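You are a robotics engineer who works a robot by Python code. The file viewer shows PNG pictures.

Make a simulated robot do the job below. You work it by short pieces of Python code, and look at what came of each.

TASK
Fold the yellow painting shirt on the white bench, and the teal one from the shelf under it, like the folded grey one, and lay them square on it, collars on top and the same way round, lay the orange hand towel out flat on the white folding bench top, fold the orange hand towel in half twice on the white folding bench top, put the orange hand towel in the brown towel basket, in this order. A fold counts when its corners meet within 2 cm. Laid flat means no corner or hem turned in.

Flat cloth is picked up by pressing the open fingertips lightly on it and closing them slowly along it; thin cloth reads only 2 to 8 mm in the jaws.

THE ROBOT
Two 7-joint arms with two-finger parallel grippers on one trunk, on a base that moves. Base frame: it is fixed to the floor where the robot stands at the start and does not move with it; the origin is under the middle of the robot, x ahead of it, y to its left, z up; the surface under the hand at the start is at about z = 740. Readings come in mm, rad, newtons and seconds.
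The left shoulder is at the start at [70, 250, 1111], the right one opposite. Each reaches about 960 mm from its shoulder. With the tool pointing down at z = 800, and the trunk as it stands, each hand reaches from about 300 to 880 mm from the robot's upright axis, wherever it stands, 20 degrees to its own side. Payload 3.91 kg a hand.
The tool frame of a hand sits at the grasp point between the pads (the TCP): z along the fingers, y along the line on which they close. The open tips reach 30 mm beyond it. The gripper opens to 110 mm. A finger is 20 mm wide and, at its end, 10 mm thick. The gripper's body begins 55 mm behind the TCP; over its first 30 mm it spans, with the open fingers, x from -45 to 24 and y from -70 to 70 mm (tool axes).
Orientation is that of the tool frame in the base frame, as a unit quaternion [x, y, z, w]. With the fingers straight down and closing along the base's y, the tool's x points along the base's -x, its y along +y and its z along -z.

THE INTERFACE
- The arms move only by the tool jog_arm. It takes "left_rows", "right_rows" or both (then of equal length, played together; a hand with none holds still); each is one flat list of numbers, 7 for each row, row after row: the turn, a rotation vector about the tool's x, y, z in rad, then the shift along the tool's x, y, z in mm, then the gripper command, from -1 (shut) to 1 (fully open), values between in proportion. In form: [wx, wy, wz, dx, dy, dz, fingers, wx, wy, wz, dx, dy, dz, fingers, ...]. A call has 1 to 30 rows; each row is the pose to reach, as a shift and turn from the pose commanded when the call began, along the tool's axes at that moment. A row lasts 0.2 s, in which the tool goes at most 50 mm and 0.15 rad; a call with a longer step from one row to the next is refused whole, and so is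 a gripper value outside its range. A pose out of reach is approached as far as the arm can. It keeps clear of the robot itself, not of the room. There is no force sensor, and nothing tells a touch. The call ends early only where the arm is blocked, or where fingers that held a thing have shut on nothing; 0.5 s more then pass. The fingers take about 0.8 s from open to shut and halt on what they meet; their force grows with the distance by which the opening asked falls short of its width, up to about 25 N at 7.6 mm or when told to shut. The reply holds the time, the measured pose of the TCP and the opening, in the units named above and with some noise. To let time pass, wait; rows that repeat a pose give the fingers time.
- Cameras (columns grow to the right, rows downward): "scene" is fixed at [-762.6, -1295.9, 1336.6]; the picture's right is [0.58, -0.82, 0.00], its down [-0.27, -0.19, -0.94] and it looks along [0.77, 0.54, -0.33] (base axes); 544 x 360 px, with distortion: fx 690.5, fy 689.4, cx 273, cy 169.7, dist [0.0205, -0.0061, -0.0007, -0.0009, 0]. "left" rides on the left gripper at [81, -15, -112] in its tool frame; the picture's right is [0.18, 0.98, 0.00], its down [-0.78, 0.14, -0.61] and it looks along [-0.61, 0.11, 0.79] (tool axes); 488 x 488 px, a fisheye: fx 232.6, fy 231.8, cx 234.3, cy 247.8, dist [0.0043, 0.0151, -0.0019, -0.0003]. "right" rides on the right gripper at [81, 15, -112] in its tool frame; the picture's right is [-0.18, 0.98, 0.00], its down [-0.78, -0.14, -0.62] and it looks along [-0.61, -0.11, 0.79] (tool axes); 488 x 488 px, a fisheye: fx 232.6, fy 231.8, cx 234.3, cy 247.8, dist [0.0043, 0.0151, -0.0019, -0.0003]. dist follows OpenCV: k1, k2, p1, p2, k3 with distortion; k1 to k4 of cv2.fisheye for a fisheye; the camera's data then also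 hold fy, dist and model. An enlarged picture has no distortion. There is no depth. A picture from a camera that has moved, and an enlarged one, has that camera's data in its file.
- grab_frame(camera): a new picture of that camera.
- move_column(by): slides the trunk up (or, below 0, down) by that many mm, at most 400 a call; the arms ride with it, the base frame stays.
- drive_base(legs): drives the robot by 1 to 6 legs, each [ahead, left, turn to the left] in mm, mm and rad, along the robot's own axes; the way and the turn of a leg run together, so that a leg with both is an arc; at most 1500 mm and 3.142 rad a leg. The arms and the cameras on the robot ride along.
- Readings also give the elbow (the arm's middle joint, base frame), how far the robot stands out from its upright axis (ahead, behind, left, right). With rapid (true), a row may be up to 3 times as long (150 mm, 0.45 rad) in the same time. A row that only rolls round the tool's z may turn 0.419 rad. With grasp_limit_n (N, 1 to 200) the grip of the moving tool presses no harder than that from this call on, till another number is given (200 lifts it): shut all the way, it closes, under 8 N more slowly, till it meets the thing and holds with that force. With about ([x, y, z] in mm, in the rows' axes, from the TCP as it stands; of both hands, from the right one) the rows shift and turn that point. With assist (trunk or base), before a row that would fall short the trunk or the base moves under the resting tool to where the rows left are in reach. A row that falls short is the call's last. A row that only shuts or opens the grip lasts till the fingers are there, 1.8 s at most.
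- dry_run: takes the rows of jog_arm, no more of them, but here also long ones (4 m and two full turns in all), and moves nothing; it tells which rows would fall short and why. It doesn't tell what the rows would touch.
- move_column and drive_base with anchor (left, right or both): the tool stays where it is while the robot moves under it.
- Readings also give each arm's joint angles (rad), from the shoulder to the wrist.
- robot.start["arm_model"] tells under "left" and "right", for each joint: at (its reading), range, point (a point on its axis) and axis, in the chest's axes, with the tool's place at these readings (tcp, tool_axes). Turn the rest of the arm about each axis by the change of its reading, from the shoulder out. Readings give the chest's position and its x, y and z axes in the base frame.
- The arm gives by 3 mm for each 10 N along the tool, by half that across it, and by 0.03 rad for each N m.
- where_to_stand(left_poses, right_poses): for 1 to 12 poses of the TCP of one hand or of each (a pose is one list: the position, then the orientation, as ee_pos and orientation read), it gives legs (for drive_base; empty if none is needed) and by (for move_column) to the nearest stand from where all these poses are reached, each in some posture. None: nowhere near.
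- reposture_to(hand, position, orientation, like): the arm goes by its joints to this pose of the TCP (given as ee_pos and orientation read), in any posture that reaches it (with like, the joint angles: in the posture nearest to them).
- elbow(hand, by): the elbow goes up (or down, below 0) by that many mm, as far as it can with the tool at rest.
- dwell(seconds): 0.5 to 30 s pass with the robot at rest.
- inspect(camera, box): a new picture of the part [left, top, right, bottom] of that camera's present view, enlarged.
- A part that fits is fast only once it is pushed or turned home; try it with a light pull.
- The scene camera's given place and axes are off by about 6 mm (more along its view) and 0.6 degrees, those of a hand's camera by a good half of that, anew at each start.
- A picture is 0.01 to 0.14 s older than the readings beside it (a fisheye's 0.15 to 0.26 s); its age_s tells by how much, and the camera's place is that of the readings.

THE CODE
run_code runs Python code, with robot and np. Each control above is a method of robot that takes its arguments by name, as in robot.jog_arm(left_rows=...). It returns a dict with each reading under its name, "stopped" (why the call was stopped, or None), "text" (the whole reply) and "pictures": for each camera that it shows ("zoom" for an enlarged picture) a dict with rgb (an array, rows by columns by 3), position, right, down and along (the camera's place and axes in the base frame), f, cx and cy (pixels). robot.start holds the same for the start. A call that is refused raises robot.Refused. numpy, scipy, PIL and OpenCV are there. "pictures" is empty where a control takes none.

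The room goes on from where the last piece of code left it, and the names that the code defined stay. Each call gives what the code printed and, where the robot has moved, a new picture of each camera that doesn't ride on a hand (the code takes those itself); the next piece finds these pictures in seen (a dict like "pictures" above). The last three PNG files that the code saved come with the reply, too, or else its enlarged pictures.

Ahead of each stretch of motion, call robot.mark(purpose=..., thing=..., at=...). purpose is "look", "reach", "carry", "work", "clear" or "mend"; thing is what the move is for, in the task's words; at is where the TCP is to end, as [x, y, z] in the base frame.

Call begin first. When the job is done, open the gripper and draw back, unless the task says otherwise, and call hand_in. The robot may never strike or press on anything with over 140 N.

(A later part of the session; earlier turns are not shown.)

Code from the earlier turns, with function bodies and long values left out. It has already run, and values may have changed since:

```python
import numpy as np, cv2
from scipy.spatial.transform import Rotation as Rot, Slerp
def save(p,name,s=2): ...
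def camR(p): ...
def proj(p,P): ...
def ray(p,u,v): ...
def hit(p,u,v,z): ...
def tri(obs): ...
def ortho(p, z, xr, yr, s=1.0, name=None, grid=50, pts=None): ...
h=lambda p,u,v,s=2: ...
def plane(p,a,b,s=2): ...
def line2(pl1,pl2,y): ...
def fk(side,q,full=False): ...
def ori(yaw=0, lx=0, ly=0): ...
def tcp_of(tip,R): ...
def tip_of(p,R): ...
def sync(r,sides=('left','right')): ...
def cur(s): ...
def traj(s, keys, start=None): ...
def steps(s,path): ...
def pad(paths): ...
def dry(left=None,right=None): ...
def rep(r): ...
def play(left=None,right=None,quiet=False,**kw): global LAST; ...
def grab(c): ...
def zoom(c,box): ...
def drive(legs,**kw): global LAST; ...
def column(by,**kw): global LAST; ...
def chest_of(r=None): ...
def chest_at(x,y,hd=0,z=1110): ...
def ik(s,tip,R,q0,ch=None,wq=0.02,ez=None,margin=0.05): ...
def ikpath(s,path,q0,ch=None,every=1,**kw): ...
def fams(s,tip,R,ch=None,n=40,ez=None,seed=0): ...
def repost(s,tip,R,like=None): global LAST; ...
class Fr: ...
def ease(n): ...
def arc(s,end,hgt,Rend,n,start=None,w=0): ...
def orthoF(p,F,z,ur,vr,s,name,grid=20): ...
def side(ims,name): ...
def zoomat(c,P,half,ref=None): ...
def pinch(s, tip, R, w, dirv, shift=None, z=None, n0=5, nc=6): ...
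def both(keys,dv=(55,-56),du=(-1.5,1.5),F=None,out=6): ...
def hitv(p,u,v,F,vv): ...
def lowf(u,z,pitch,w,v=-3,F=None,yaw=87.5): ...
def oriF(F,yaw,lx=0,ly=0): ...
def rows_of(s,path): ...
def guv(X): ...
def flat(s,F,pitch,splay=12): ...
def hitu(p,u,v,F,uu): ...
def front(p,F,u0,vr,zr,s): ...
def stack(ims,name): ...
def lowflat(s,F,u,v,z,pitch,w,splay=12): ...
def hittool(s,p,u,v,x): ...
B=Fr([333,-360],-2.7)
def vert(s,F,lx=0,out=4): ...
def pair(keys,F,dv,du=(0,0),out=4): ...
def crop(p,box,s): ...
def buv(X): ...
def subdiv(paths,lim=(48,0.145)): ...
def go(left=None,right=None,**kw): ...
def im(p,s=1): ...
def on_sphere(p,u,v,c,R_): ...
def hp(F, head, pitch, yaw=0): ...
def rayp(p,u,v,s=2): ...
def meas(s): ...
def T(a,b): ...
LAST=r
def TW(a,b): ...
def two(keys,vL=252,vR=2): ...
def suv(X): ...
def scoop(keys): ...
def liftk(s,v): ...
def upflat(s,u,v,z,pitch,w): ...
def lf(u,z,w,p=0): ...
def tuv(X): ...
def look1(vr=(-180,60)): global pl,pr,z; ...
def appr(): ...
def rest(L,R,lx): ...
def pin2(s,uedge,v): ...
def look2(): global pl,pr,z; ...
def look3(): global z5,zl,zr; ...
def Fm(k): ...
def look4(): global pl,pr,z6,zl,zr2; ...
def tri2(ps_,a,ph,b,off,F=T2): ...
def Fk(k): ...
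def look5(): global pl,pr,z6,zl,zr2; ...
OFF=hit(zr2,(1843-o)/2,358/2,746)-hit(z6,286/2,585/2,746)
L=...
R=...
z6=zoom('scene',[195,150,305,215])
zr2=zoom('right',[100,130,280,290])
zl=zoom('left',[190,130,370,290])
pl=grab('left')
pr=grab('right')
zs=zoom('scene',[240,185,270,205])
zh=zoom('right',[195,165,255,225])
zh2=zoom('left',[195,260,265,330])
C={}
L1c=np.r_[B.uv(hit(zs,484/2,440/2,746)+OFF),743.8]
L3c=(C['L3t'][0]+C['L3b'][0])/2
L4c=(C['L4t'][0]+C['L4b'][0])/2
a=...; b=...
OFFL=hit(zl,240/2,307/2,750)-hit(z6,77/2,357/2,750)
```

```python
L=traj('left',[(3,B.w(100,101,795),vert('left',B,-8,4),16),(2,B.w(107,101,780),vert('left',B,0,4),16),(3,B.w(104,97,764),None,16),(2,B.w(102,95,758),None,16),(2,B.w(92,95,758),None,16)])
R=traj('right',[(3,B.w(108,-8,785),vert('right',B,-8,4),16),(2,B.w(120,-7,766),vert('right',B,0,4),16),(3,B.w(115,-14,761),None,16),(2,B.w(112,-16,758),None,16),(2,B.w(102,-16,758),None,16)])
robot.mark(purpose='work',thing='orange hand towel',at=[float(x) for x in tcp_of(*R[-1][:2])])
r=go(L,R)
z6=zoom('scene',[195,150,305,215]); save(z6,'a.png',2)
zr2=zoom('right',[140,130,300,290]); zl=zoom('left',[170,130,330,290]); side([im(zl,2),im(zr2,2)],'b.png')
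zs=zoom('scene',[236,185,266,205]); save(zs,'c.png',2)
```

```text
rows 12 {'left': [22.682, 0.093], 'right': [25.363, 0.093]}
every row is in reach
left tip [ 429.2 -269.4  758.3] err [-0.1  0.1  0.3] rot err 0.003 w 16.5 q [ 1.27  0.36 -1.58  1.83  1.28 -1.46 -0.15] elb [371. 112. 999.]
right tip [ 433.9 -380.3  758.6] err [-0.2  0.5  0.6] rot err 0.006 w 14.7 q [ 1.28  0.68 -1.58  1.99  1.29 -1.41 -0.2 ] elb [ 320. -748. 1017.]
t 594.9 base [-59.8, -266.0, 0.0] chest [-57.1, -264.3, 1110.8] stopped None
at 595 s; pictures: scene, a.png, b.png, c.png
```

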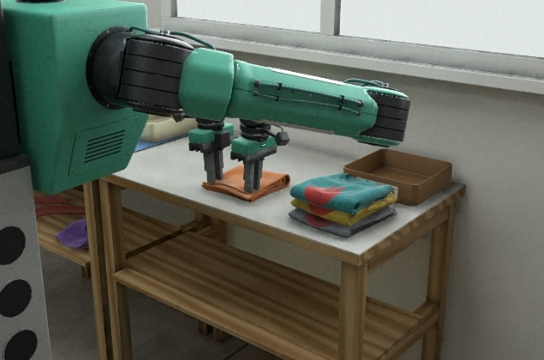

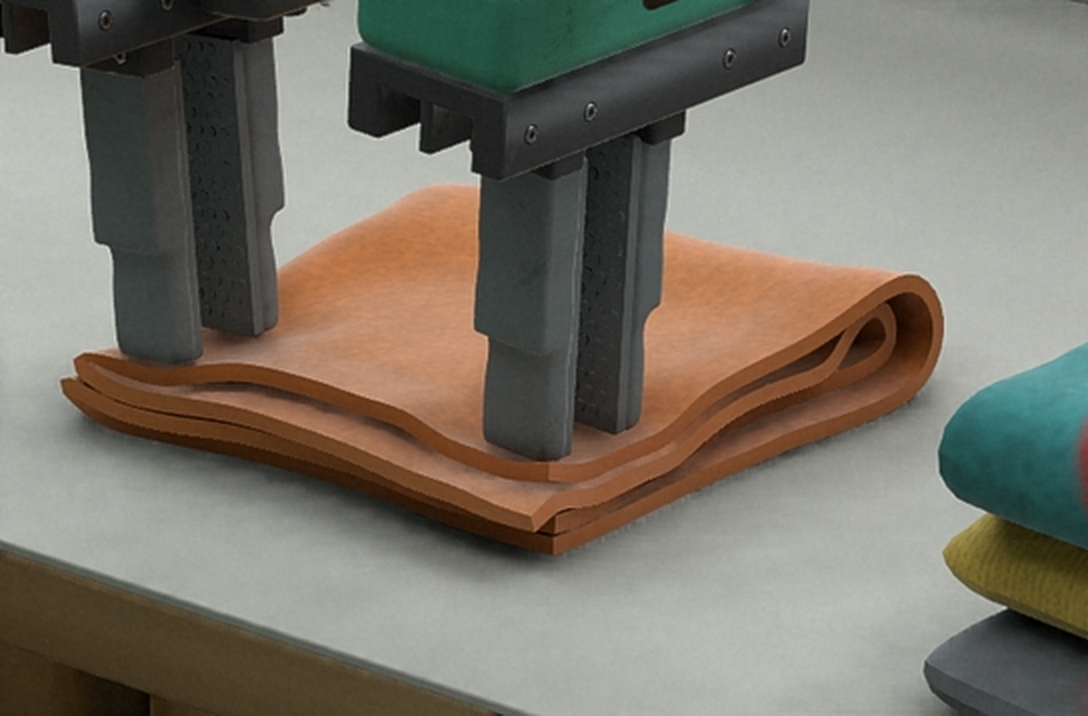

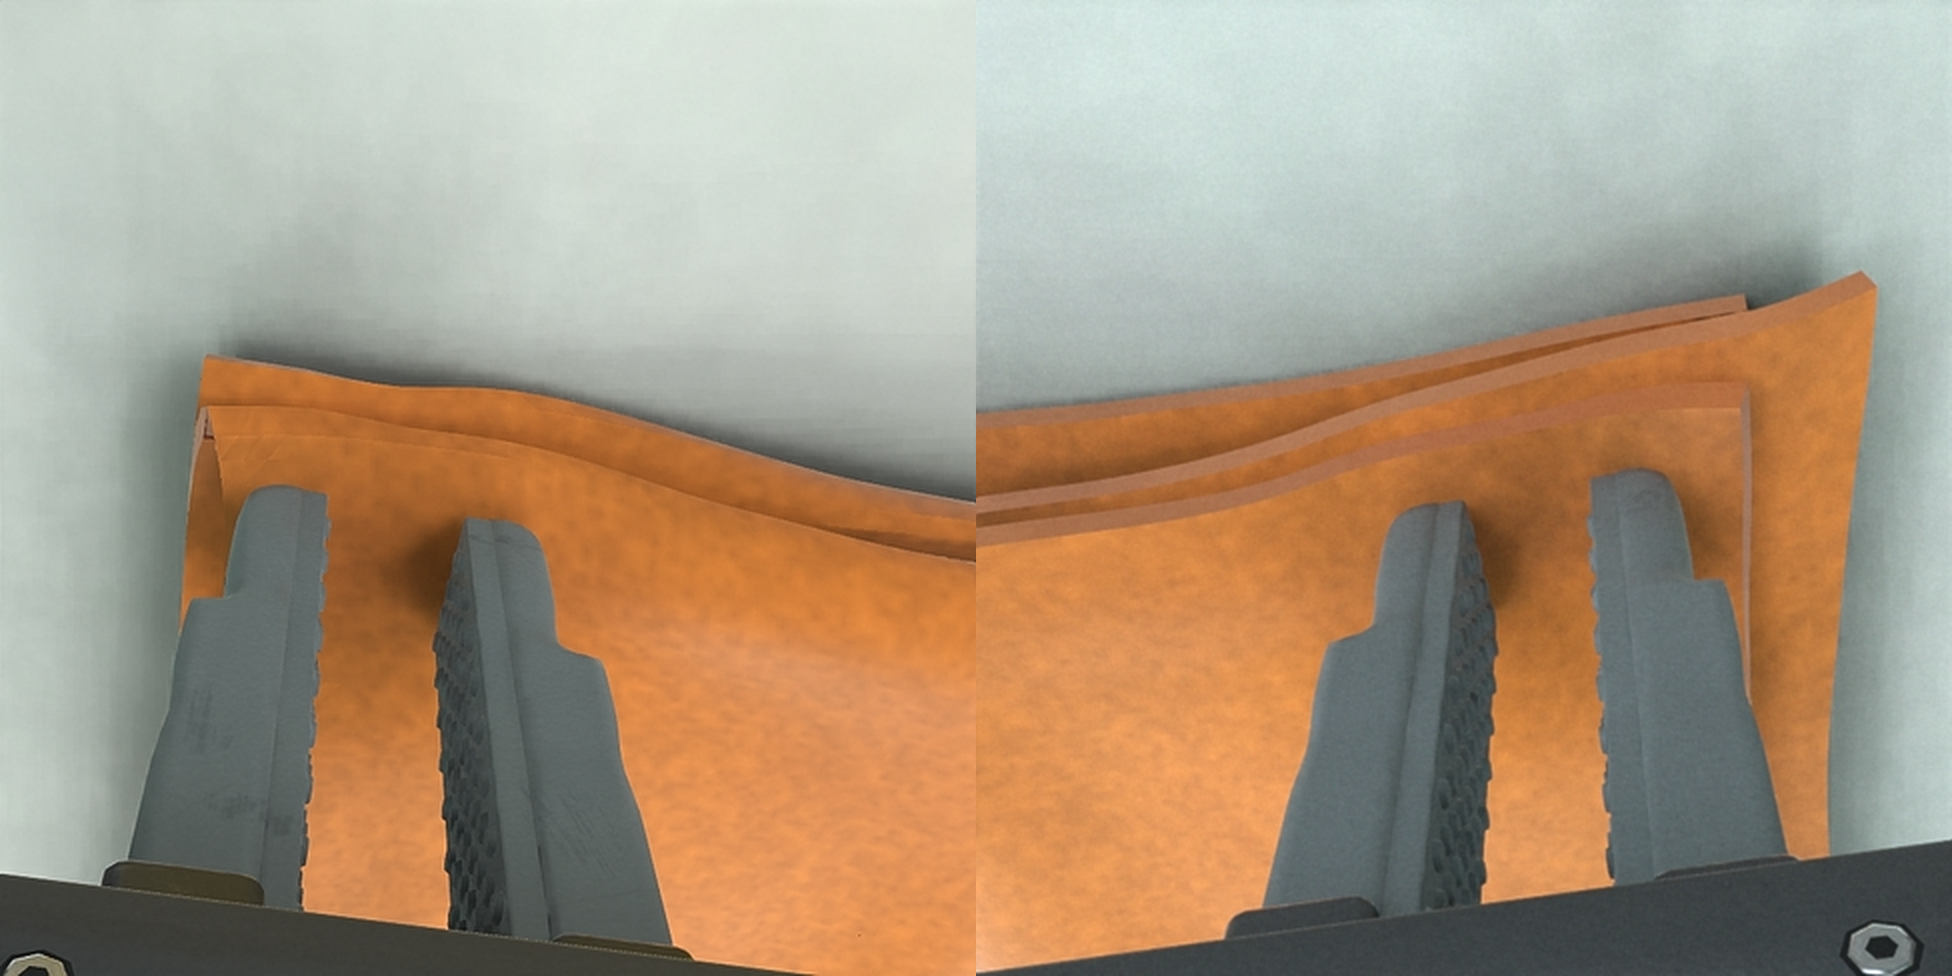

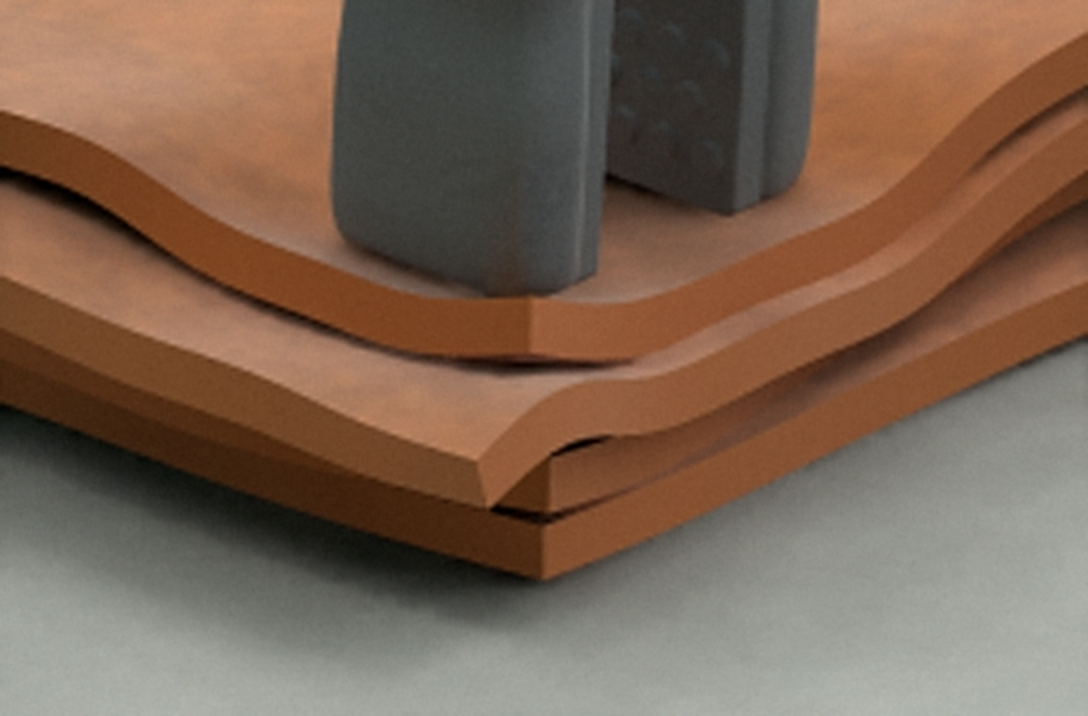

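```python
o=976
OFF3=hit(zr2,(1747-o)/2,309/2,746)-hit(zs,543/2,524/2,746); print(OFF3)
C={}
for nm,a,b in [('L1t',(543,524),(1747,309)),('L1b',(543,580),(1744,295)),('L3t',(477,460),(1877,288)),('L3b',(490,508),(1862,271)),('L4t',(529,296),(1741,408)),('L4b',(531,352),(1746,381))]:
    C[nm]=tri2(zs,a,zr2,(b[0]-o,b[1]),OFF3,B); print(nm,C[nm])
def rep(C):
    c={k:(C[k+'t'][0]+C[k+'b'][0])/2 for k in ('L1','L3','L4')}
    for a,b in [('L1','L3'),('L1','L4'),('L3','L4')]:
        d=c[b]-c[a]; print(a,b,np.round(d,1),'2D',round(np.linalg.norm(d[:2]),1),'3D',round(np.linalg.norm(d),1))
rep(C)
print('left lower',np.round(B.uv(hit(zl,207/2,356/2,749)),1),'upper',np.round(B.uv(hit(zl,207/2,408/2,758)),1))
```

```text
[ 9.924682   14.17658343  0.        ]
L1t (array([ 75. , -39.7, 746. ]), 0.0)
L1b (array([ 74.8, -39.5, 741.5]), 0.2)
L3t (array([ 61.3, -44.4, 756.9]), 0.3)
L3b (array([ 62.2, -44.9, 752.8]), 0.2)
L4t (array([ 78. , -35.7, 762.9]), 0.3)
L4b (array([ 76.8, -36.9, 758.9]), 0.2)
L1 L3 [-13.2  -5.   11.1] 2D 14.1 3D 17.9
L1 L4 [ 2.5  3.3 17.1] 2D 4.1 3D 17.6
L3 L4 [15.7  8.4  6.1] 2D 17.7 3D 18.7
left lower [ 65.9 114.8] upper [ 67.1 112.5]
at 595 s; pictures: none, as the robot has not moved
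```

```python
L=traj('left',[(6,B.w(6,95,758),None,16),(1,None,None,16),(1,B.w(6,95,772),None,16),(2,B.w(2,96,800),vert('left',B,-8,4),24)])
R=traj('right',[(6,B.w(10,-16,758),None,16),(1,None,None,16),(1,B.w(10,-16,772),None,16),(2,B.w(5,-17,800),vert('right',B,-8,4),24)])
robot.mark(purpose='carry',thing='orange hand towel to the bench edge',at=[float(x) for x in tcp_of(*R[6][:2])])
r=go(L,R)
z6=zoom('scene',[165,160,285,230]); save(z6,'a.png',2)
pl=grab('left'); pr=grab('right'); side([im(pl,2),im(pr,2)],'b.png')
a=orthoF(pl,B,742,(-60,160),(-70,150),4,None); b=orthoF(pr,B,742,(-60,160),(-70,150),4,None); side([a,b],'c.png')
```

```text
rows 10 {'left': [20.704, 0.07], 'right': [22.148, 0.07]}
every row is in reach
Traceback (most recent call last):
  File "code237", line 4, in <module>
    r=go(L,R)
  File "code88", line 20, in go
    return play(left,right,**kw)
  File "code236", line 7, in rep
    c={k:(C[k+'t'][0]+C[k+'b'][0])/2 for k in ('L1','L3','L4')}
          ~^^^^^^^
KeyError: 'L1t'
at 598 s; pictures: scene
```

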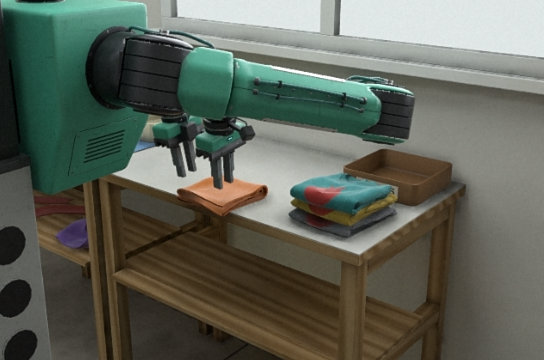

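```python
import dis, linecache
cornrep=rep
dis.dis(play)
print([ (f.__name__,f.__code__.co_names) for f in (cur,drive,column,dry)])
```

```text
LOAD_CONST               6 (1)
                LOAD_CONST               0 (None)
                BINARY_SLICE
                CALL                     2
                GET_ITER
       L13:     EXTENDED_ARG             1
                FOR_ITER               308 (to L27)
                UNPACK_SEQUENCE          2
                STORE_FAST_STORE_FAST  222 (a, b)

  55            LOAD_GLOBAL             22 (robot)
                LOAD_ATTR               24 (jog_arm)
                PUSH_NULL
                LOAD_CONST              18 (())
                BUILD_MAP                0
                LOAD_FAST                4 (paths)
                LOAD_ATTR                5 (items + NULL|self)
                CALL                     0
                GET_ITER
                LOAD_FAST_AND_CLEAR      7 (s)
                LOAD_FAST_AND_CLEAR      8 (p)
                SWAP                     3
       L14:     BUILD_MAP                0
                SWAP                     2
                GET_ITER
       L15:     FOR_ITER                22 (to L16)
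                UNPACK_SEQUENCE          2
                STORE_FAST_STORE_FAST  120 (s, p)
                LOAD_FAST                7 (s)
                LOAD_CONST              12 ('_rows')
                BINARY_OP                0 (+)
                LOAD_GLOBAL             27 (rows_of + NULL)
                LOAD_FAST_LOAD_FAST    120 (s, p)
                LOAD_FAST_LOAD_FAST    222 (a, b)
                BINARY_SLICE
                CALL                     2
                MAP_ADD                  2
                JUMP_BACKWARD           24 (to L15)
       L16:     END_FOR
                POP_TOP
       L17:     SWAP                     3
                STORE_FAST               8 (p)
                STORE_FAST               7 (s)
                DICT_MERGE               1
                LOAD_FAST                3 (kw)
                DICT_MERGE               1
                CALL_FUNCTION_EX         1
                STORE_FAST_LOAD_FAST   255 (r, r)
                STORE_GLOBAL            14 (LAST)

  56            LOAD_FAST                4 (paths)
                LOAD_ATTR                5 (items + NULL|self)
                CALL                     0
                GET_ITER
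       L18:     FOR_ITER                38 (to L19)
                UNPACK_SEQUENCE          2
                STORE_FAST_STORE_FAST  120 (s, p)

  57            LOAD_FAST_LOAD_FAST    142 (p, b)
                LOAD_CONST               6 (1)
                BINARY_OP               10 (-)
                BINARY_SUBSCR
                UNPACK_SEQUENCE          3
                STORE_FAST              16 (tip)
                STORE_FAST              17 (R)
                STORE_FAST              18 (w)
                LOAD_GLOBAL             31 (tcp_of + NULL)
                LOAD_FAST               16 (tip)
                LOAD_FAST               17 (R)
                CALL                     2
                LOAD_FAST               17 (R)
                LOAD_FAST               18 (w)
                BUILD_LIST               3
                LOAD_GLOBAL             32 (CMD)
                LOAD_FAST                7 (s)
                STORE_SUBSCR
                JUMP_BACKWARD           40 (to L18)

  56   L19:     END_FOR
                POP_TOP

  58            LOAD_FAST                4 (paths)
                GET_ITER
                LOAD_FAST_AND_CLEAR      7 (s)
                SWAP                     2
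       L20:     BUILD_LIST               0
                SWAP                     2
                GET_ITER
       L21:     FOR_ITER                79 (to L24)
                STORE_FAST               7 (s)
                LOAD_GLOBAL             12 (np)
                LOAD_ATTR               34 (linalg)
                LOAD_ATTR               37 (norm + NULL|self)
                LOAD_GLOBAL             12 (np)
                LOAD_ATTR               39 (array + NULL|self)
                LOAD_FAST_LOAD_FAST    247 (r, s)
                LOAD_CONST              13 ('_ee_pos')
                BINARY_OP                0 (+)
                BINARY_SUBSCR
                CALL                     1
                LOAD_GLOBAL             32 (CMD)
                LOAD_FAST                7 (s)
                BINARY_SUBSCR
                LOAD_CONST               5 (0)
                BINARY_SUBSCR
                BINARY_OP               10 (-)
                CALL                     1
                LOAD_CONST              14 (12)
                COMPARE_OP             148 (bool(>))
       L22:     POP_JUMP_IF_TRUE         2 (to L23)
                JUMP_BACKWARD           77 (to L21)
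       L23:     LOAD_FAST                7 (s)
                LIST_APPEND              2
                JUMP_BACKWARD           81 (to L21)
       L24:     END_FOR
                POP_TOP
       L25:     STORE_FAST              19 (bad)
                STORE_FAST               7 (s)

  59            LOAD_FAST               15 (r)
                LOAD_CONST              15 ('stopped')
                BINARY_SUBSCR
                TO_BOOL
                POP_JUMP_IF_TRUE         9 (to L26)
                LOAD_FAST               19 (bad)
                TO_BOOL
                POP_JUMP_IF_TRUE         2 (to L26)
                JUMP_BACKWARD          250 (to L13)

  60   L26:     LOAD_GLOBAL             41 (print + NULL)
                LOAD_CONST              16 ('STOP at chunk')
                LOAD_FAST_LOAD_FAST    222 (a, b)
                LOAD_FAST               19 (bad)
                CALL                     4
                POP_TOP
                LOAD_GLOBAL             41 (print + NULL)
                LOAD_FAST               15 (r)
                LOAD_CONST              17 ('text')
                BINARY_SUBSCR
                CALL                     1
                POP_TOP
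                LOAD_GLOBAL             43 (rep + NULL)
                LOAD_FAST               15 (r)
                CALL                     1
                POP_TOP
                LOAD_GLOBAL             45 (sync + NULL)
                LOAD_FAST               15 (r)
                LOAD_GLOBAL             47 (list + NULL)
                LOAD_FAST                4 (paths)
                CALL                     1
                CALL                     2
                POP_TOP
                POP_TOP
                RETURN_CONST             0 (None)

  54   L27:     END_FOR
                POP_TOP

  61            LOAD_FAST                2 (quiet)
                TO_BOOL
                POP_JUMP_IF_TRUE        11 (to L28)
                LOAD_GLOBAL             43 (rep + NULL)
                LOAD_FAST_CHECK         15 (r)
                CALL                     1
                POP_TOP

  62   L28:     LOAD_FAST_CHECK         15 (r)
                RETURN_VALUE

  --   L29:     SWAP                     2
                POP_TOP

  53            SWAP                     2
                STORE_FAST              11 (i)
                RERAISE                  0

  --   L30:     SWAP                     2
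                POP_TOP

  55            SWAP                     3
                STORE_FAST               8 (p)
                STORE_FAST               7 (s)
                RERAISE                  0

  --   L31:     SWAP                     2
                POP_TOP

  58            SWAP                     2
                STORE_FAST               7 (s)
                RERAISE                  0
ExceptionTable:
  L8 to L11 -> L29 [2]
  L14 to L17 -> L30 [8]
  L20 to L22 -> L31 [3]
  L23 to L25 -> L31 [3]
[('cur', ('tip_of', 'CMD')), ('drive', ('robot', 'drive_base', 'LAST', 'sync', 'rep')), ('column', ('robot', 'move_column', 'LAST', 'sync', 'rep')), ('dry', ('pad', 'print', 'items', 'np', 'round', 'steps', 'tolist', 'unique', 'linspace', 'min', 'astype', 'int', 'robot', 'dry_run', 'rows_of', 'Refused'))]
at 598 s; pictures: none, as the robot has not moved
```

```python
def rep(r):
    for s in ('left','right'):
        tp,Rm,w=meas(s); c=cur(s)
        print(s,'tip',np.round(tp,1),'err',np.round(tp-c[0],1),'rot err %.3f'%(Rm.inv()*c[1]).magnitude(),'w',w,'q',np.round(r[s+'_joint angles'],2),'elb',np.round(r[s+'_elbow']))
    print('t',r['time'],'base',r['robot x, y, heading'],'chest',r['chest position'],'stopped',r['stopped'])
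rep(LAST)
z6=zoom('scene',[165,160,285,230]); save(z6,'a.png',2)
pl=grab('left'); pr=grab('right'); side([im(pl,2),im(pr,2)],'b.png')
a=orthoF(pl,B,742,(-60,160),(-70,150),4,None); b=orthoF(pr,B,742,(-60,160),(-70,150),4,None); side([a,b],'c.png')
```

```text
left tip [ 339.9 -264.2  800.6] err [ 0.3 -0.   0.6] rot err 0.007 w 23.7 q [ 1.3   0.38 -1.6   2.19  1.14 -1.56  0.18] elb [ 372.  119. 1011.]
right tip [ 336.8 -376.6  800.3] err [-0.4  0.6  0.3] rot err 0.007 w 24.0 q [ 1.3   0.72 -1.6   2.37  1.13 -1.52  0.13] elb [ 313. -761. 1026.]
t 597.5 base [-59.9, -266.0, 0.0] chest [-57.1, -264.3, 1111.1] stopped None
at 598 s; pictures: a.png, b.png, c.png
```

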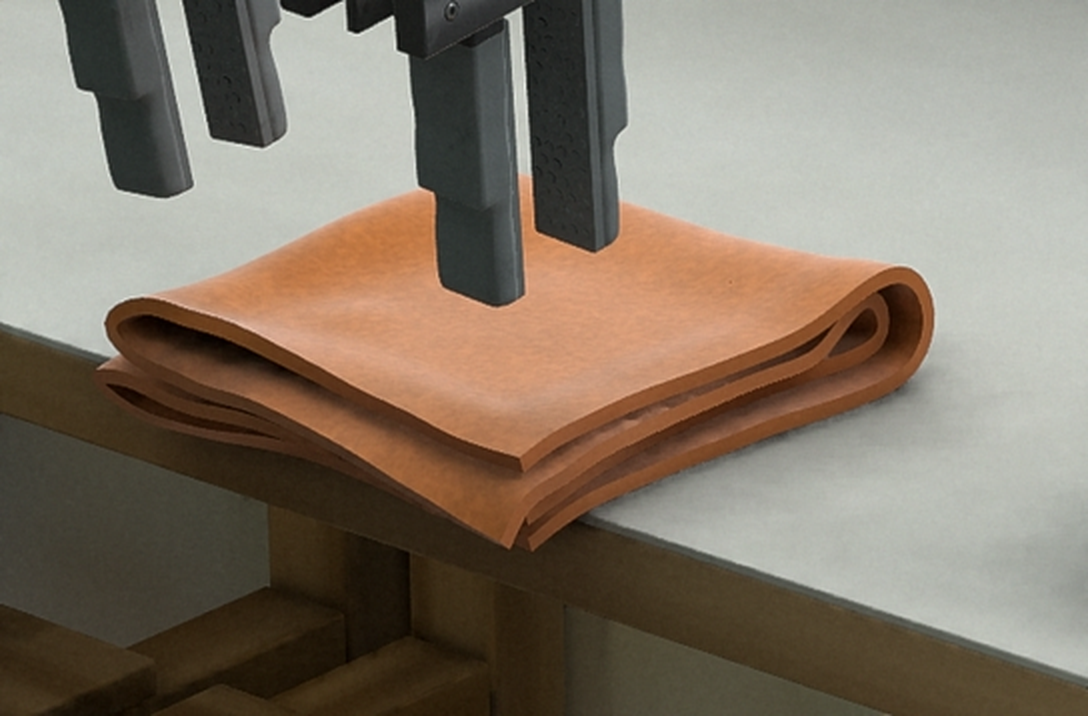

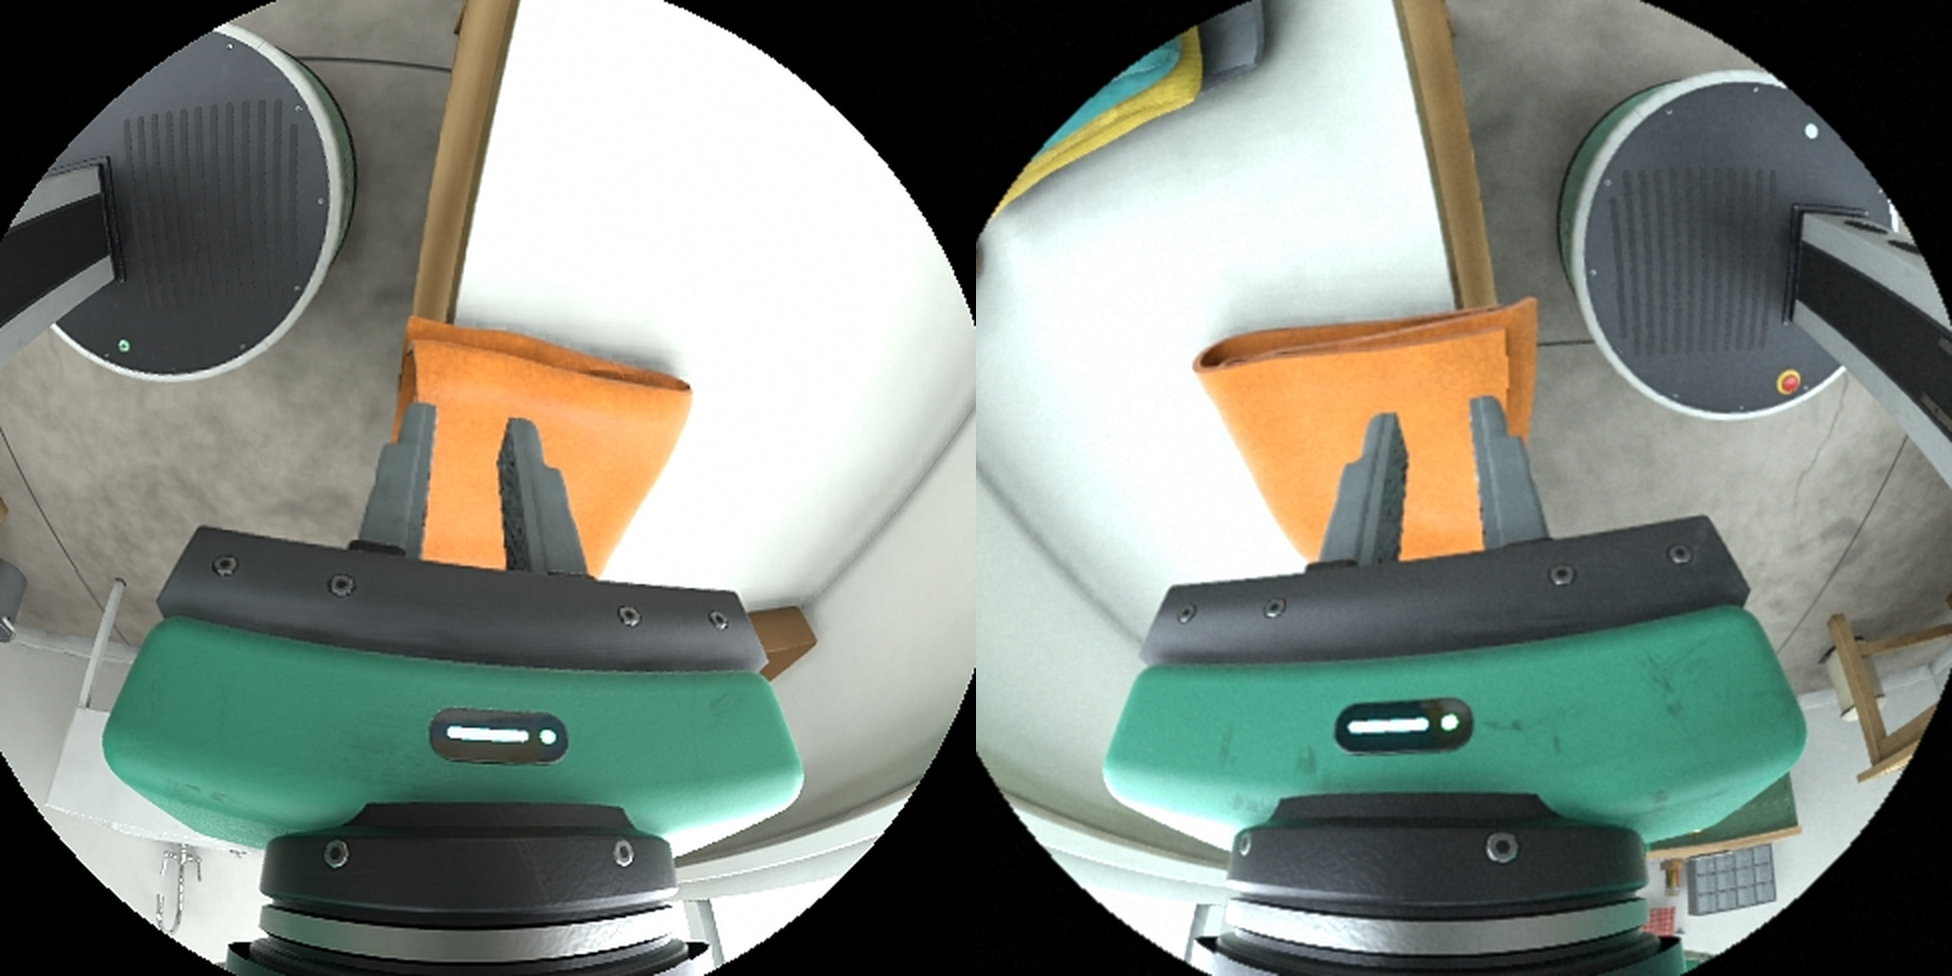

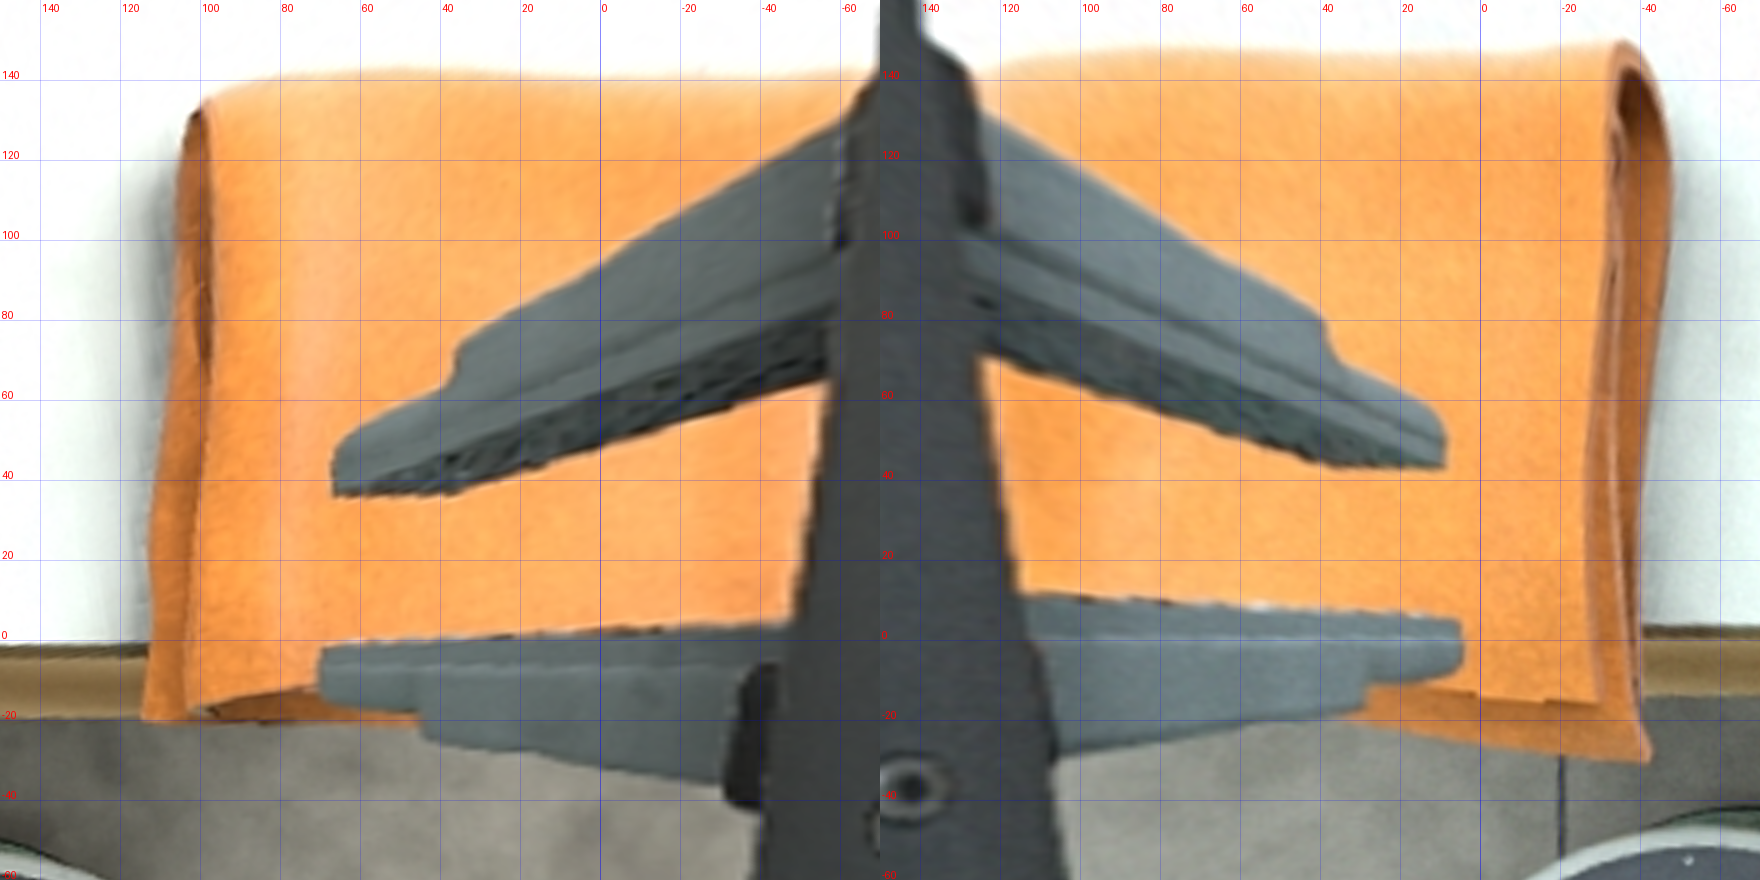

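```python
robot.mark(purpose='reach',thing='orange hand towel',at=[300.0,-322.0,735.0])
r=drive([[-170,-60,0]])
def rig(s,F,pitch,splay=7):
    sg=1 if s=='left' else -1
    return Rot.from_euler('z',F.deg,degrees=True)*Rot.from_euler('y',pitch,degrees=True)*Rot.from_euler('z',-sg*splay,degrees=True)*ori(-90*sg,-90,0)
for s in ('left','right'):
    print(np.round(B.uv(cur(s)[0]),1),cur(s)[0][2], (rig(s,B,90,4).inv()*vert(s,B,0,4)).magnitude(), (rig(s,B,0,8).inv()*flat(s,B,0,8)).magnitude())
```

```text
left tip [ 169.9 -326.2  800.8] err [0. 0. 0.] rot err 0.000 w 23.7 q [ 1.3   0.38 -1.6   2.19  1.14 -1.57  0.19] elb [ 204.   55. 1011.]
right tip [ 166.9 -438.8  800.7] err [0. 0. 0.] rot err 0.000 w 24.0 q [ 1.3   0.72 -1.6   2.37  1.13 -1.52  0.13] elb [ 143. -823. 1026.]
t 599.4 base [-226.0, -324.0, 0.003] chest [-226.6, -325.6, 1111.2] stopped None
[-164.5   26.1] 800.7689758133176 1.4138861003888544e-16 0.0
[-162.2  -86.5] 800.6628971811307 1.316819666732915e-16 0.0
at 599 s; pictures: scene
```

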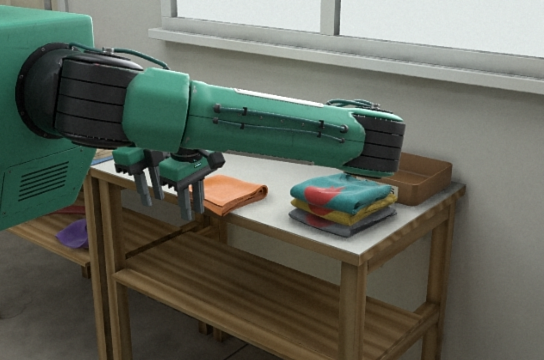

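```python
vLs,vRs=97,-22
def lowrig(s,u,v,z,pitch,w,splay=7):
    R=rig(s,B,pitch,splay); y=R.apply([0,1,0]); y=y if (y[2]+0.5*y[0])>0 else -y
    return B.w(u,v,z)+y*w/2,R,w
def sc(keys,start=(None,None)):
    return [traj(s,[(n,)+lowrig(s,u,v,z,p,w) for n,u,z,p,w in keys],start=st) for s,v,st in (('left',vLs,start[0]),('right',vRs,start[1]))]
L,R=sc([(4,-110,775,62,40),(4,-70,740,32,56),(4,-42,718,4,66),(2,-20,717,0,66)])
d=dry(L,R)
L2,R2=sc([(2,-6,718,0,66),(3,-6,741,0,44),(3,-4,746,17,22),(2,-4,746,17,0)],(L[-1],R[-1]))
d=dry(L+L2,R+R2)
for s,p in (('left',L+L2),('right',R+R2)):
    try: ikpath(s,p,LAST[s+'_joint angles'],every=3)
    except Exception as e: print(e)
```

```text
rows 14 {'left': [33.445, 0.131], 'right': [30.765, 0.131]}
every row is in reach
rows 24 {'left': [33.445, 0.131], 'right': [30.765, 0.131]}
every row is in reach
0 [ 179. -316.  799.] [ 1.31  0.41 -1.63  2.22  1.04 -1.55  0.19] e 0.0 0.000 elb [ 200.   69. 1012.] wr [ 131. -295. 1013.]
3 [ 245. -259.  784.] [ 1.29  0.61 -1.71  2.26  0.7  -1.4   0.09] e 0.0 0.000 elb [ 164.  141. 1015.] wr [ 144. -227.  977.]
6 [ 276. -260.  768.] [ 1.19  0.59 -1.85  2.25  0.11 -1.44  0.21] e 0.0 0.000 elb [154. 135. 978.] wr [ 109. -225.  907.]
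9 [ 290. -261.  756.] [ 1.08  0.55 -1.99  2.14 -0.43 -1.52  0.32] e 0.0 0.000 elb [144. 122. 940.] wr [  84. -224.  823.]
12 [ 309. -262.  750.] [ 1.04  0.5  -2.07  1.97 -0.75 -1.58  0.42] e 0.0 0.000 elb [143. 105. 920.] wr [  92. -225.  758.]
15 [ 332. -263.  751.] [ 1.05  0.49 -2.06  1.91 -0.77 -1.55  0.45] e 0.0 0.000 elb [147. 101. 923.] wr [ 115. -226.  751.]
18 [ 332. -263.  763.] [ 1.07  0.5  -2.05  1.94 -0.75 -1.55  0.43] e 0.0 0.000 elb [149. 104. 929.] wr [ 115. -226.  763.]
21 [ 337. -263.  757.] [ 1.14  0.54 -1.98  2.04 -0.39 -1.42  0.35] e 0.0 0.000 elb [155. 118. 955.] wr [ 129. -226.  820.]
23 [ 334. -263.  746.] [ 1.12  0.54 -1.99  2.02 -0.41 -1.42  0.36] e 0.0 0.000 elb [153. 116. 949.] wr [ 126. -226.  810.]
0 [ 176. -429.  799.] [ 1.29  0.7  -1.62  2.37  1.02 -1.51  0.15] e 0.0 0.000 elb [ 147. -816. 1022.] wr [ 126. -446. 1013.]
3 [ 240. -378.  784.] [ 1.26  0.56 -1.69  2.25  0.69 -1.5   0.2 ] e 0.0 0.000 elb [ 174. -767. 1004.] wr [ 136. -400.  977.]
6 [ 270. -379.  768.] [ 1.2   0.52 -1.87  2.23  0.13 -1.57  0.3 ] e 0.0 0.000 elb [ 171. -755.  976.] wr [ 101. -398.  907.]
9 [ 284. -380.  756.] [ 1.12  0.46 -2.05  2.12 -0.36 -1.69  0.4 ] e 0.0 0.000 elb [ 168. -734.  946.] wr [  76. -397.  823.]
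12 [ 304. -381.  750.] [ 1.09  0.4  -2.15  1.96 -0.64 -1.76  0.47] e 0.0 0.000 elb [ 169. -714.  930.] wr [  84. -397.  758.]
15 [ 326. -382.  751.] [ 1.11  0.4  -2.14  1.9  -0.65 -1.73  0.49] e 0.0 0.000 elb [ 172. -713.  935.] wr [ 107. -398.  751.]
18 [ 326. -382.  763.] [ 1.12  0.41 -2.13  1.93 -0.64 -1.73  0.47] e 0.0 0.000 elb [ 174. -716.  941.] wr [ 107. -398.  763.]
21 [ 331. -382.  757.] [ 1.18  0.47 -2.03  2.03 -0.32 -1.58  0.42] e 0.0 0.000 elb [ 175. -736.  964.] wr [ 121. -399.  820.]
23 [ 328. -382.  746.] [ 1.16  0.46 -2.04  2.02 -0.34 -1.58  0.43] e 0.0 0.000 elb [ 173. -734.  957.] wr [ 118. -399.  810.]
at 599 s; pictures: scene
```

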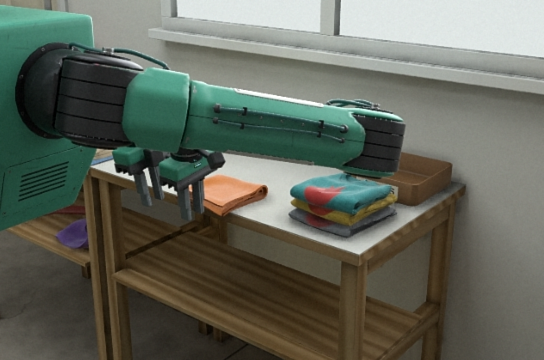

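```python
robot.mark(purpose='reach',thing='orange hand towel',at=[float(x) for x in tcp_of(*R[-1][:2])])
r=go(L,R)
pl=grab('left'); pr=grab('right'); side([im(pl,2),im(pr,2)],'b.png')
z6=zoom('scene',[140,150,285,245]); save(z6,'a.png',2)
```

```text
rows 14 {'left': [33.445, 0.131], 'right': [30.765, 0.131]}
every row is in reach
left tip [ 317.7 -261.6  749.3] err [ 0.1  0.5 -0.7] rot err 0.005 w 66.6 q [ 1.03  0.5  -2.06  1.94 -0.79 -1.57  0.42] elb [141. 104. 918.]
right tip [ 312.7 -381.2  750.2] err [ 0.7 -0.1  0.2] rot err 0.004 w 66.0 q [ 1.03  0.43 -2.07  1.93 -0.72 -1.72  0.41] elb [ 155. -725.  913.]
t 603.5 base [-225.8, -324.0, 0.003] chest [-225.8, -324.7, 1110.9] stopped None
at 603 s; pictures: scene, b.png, a.png
```

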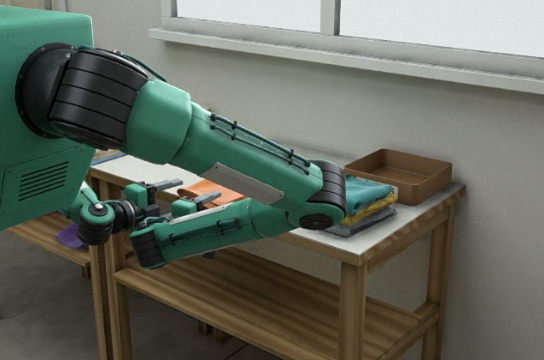

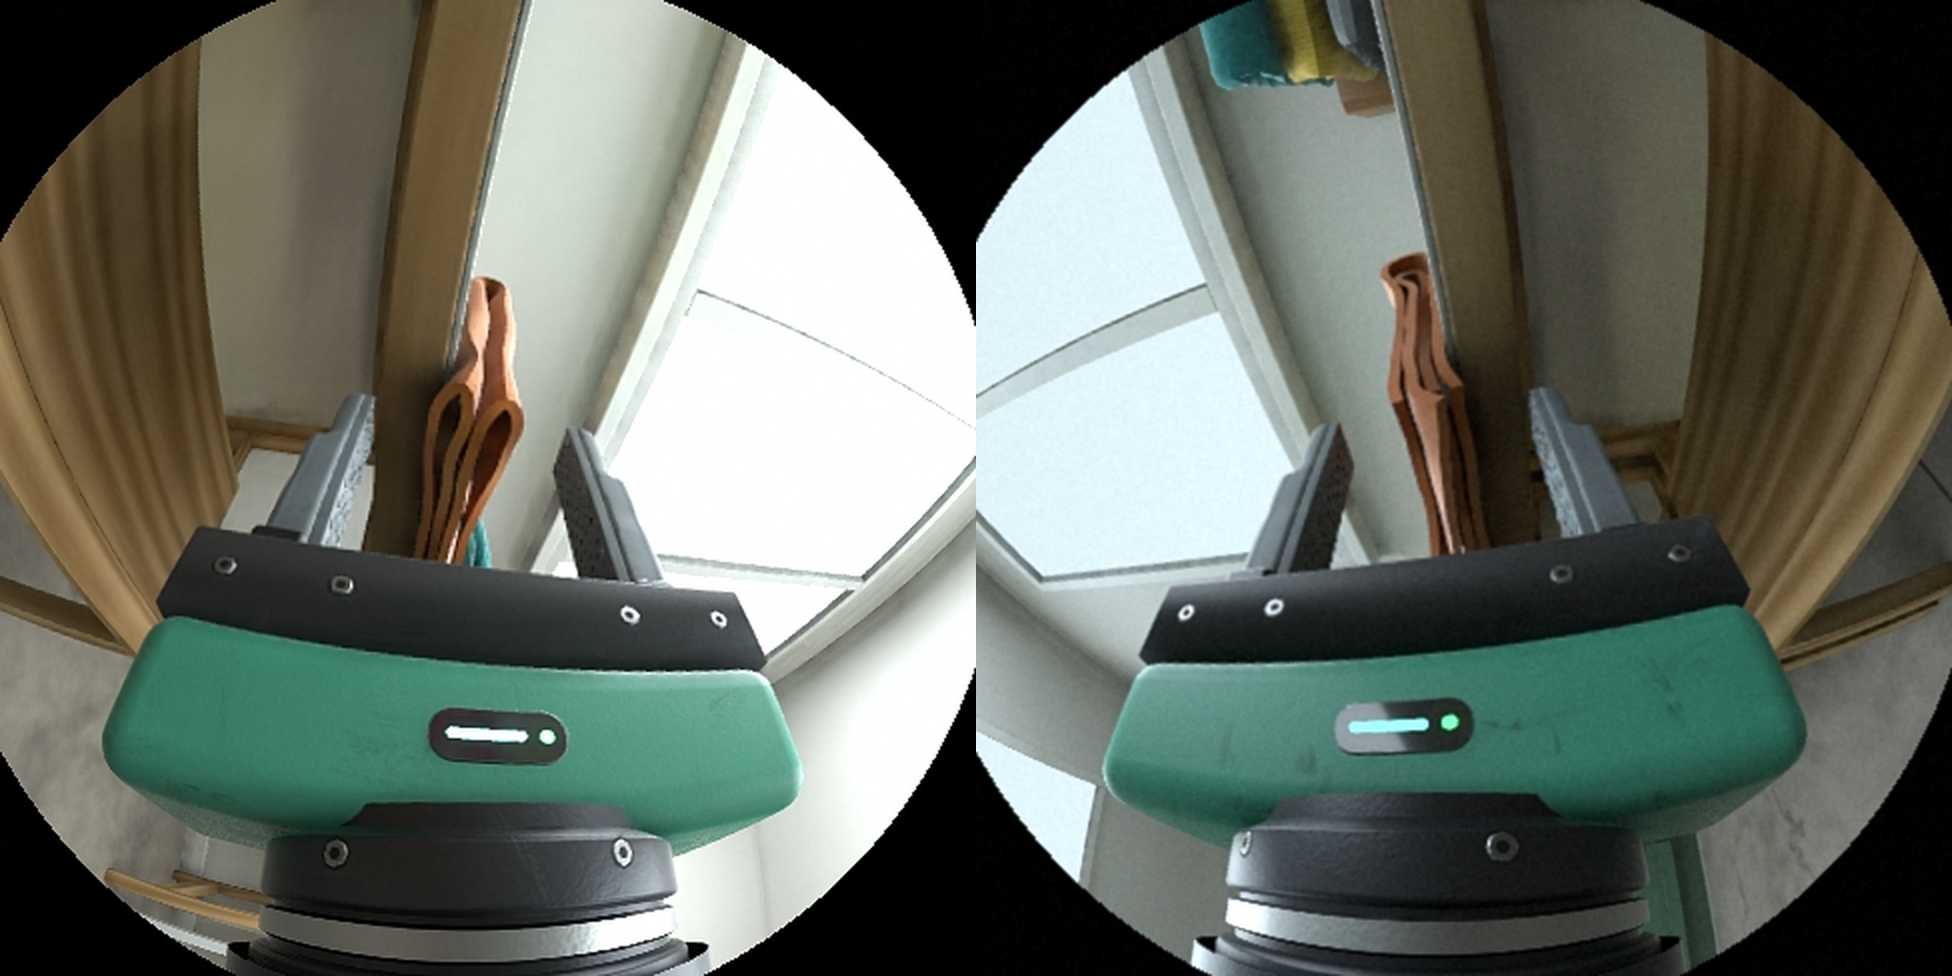

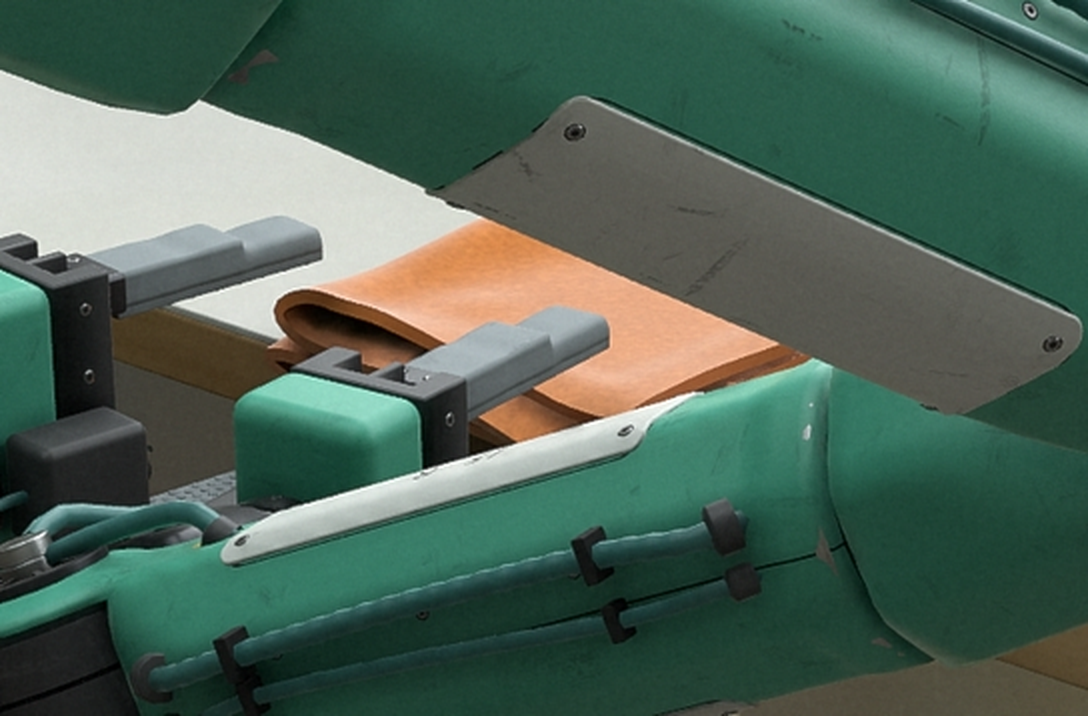

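```python
def sc2(keys):
    return [traj(s,[(n,)+lowrig(s,u+du,v,z,p,w) for n,u,z,p,w in keys]) for s,v,du in (('left',vLs,0),('right',vRs,2.5))]
L,R=sc2([(1,-6,720,0,64),(3,-6,741,0,42),(3,-5,746,16,22),(1,-5,746,17,12)])
L+=[(L[-1][0],L[-1][1],0)]*2; R+=[(R[-1][0],R[-1][1],0)]*2
robot.mark(purpose='reach',thing='orange hand towel',at=[float(x) for x in tcp_of(*R[-1][:2])])
r=go(L,R)
zr2=zoom('right',[160,110,300,270]); zl=zoom('left',[170,110,310,270]); side([im(zl,2),im(zr2,2)],'b.png')
z6=zoom('scene',[165,160,285,230]); save(z6,'a.png',2)
```

```text
rows 10 {'left': [14.142, 0.093], 'right': [16.621, 0.093]}
every row is in reach
left tip [ 334.4 -263.   751.8] err [ 0.1 -0.1  0.1] rot err 0.002 w 9.0 q [ 1.11  0.55 -1.96  2.04 -0.42 -1.43  0.34] elb [149. 119. 947.]
right tip [ 331.7 -382.4  751.9] err [ 0.4 -0.5  0.2] rot err 0.006 w 9.6 q [ 1.1   0.49 -1.96  2.03 -0.38 -1.56  0.35] elb [ 160. -747.  940.]
t 606.3 base [-225.8, -324.0, 0.003] chest [-225.8, -324.6, 1110.5] stopped None
at 607 s; pictures: scene, b.png, a.png
```

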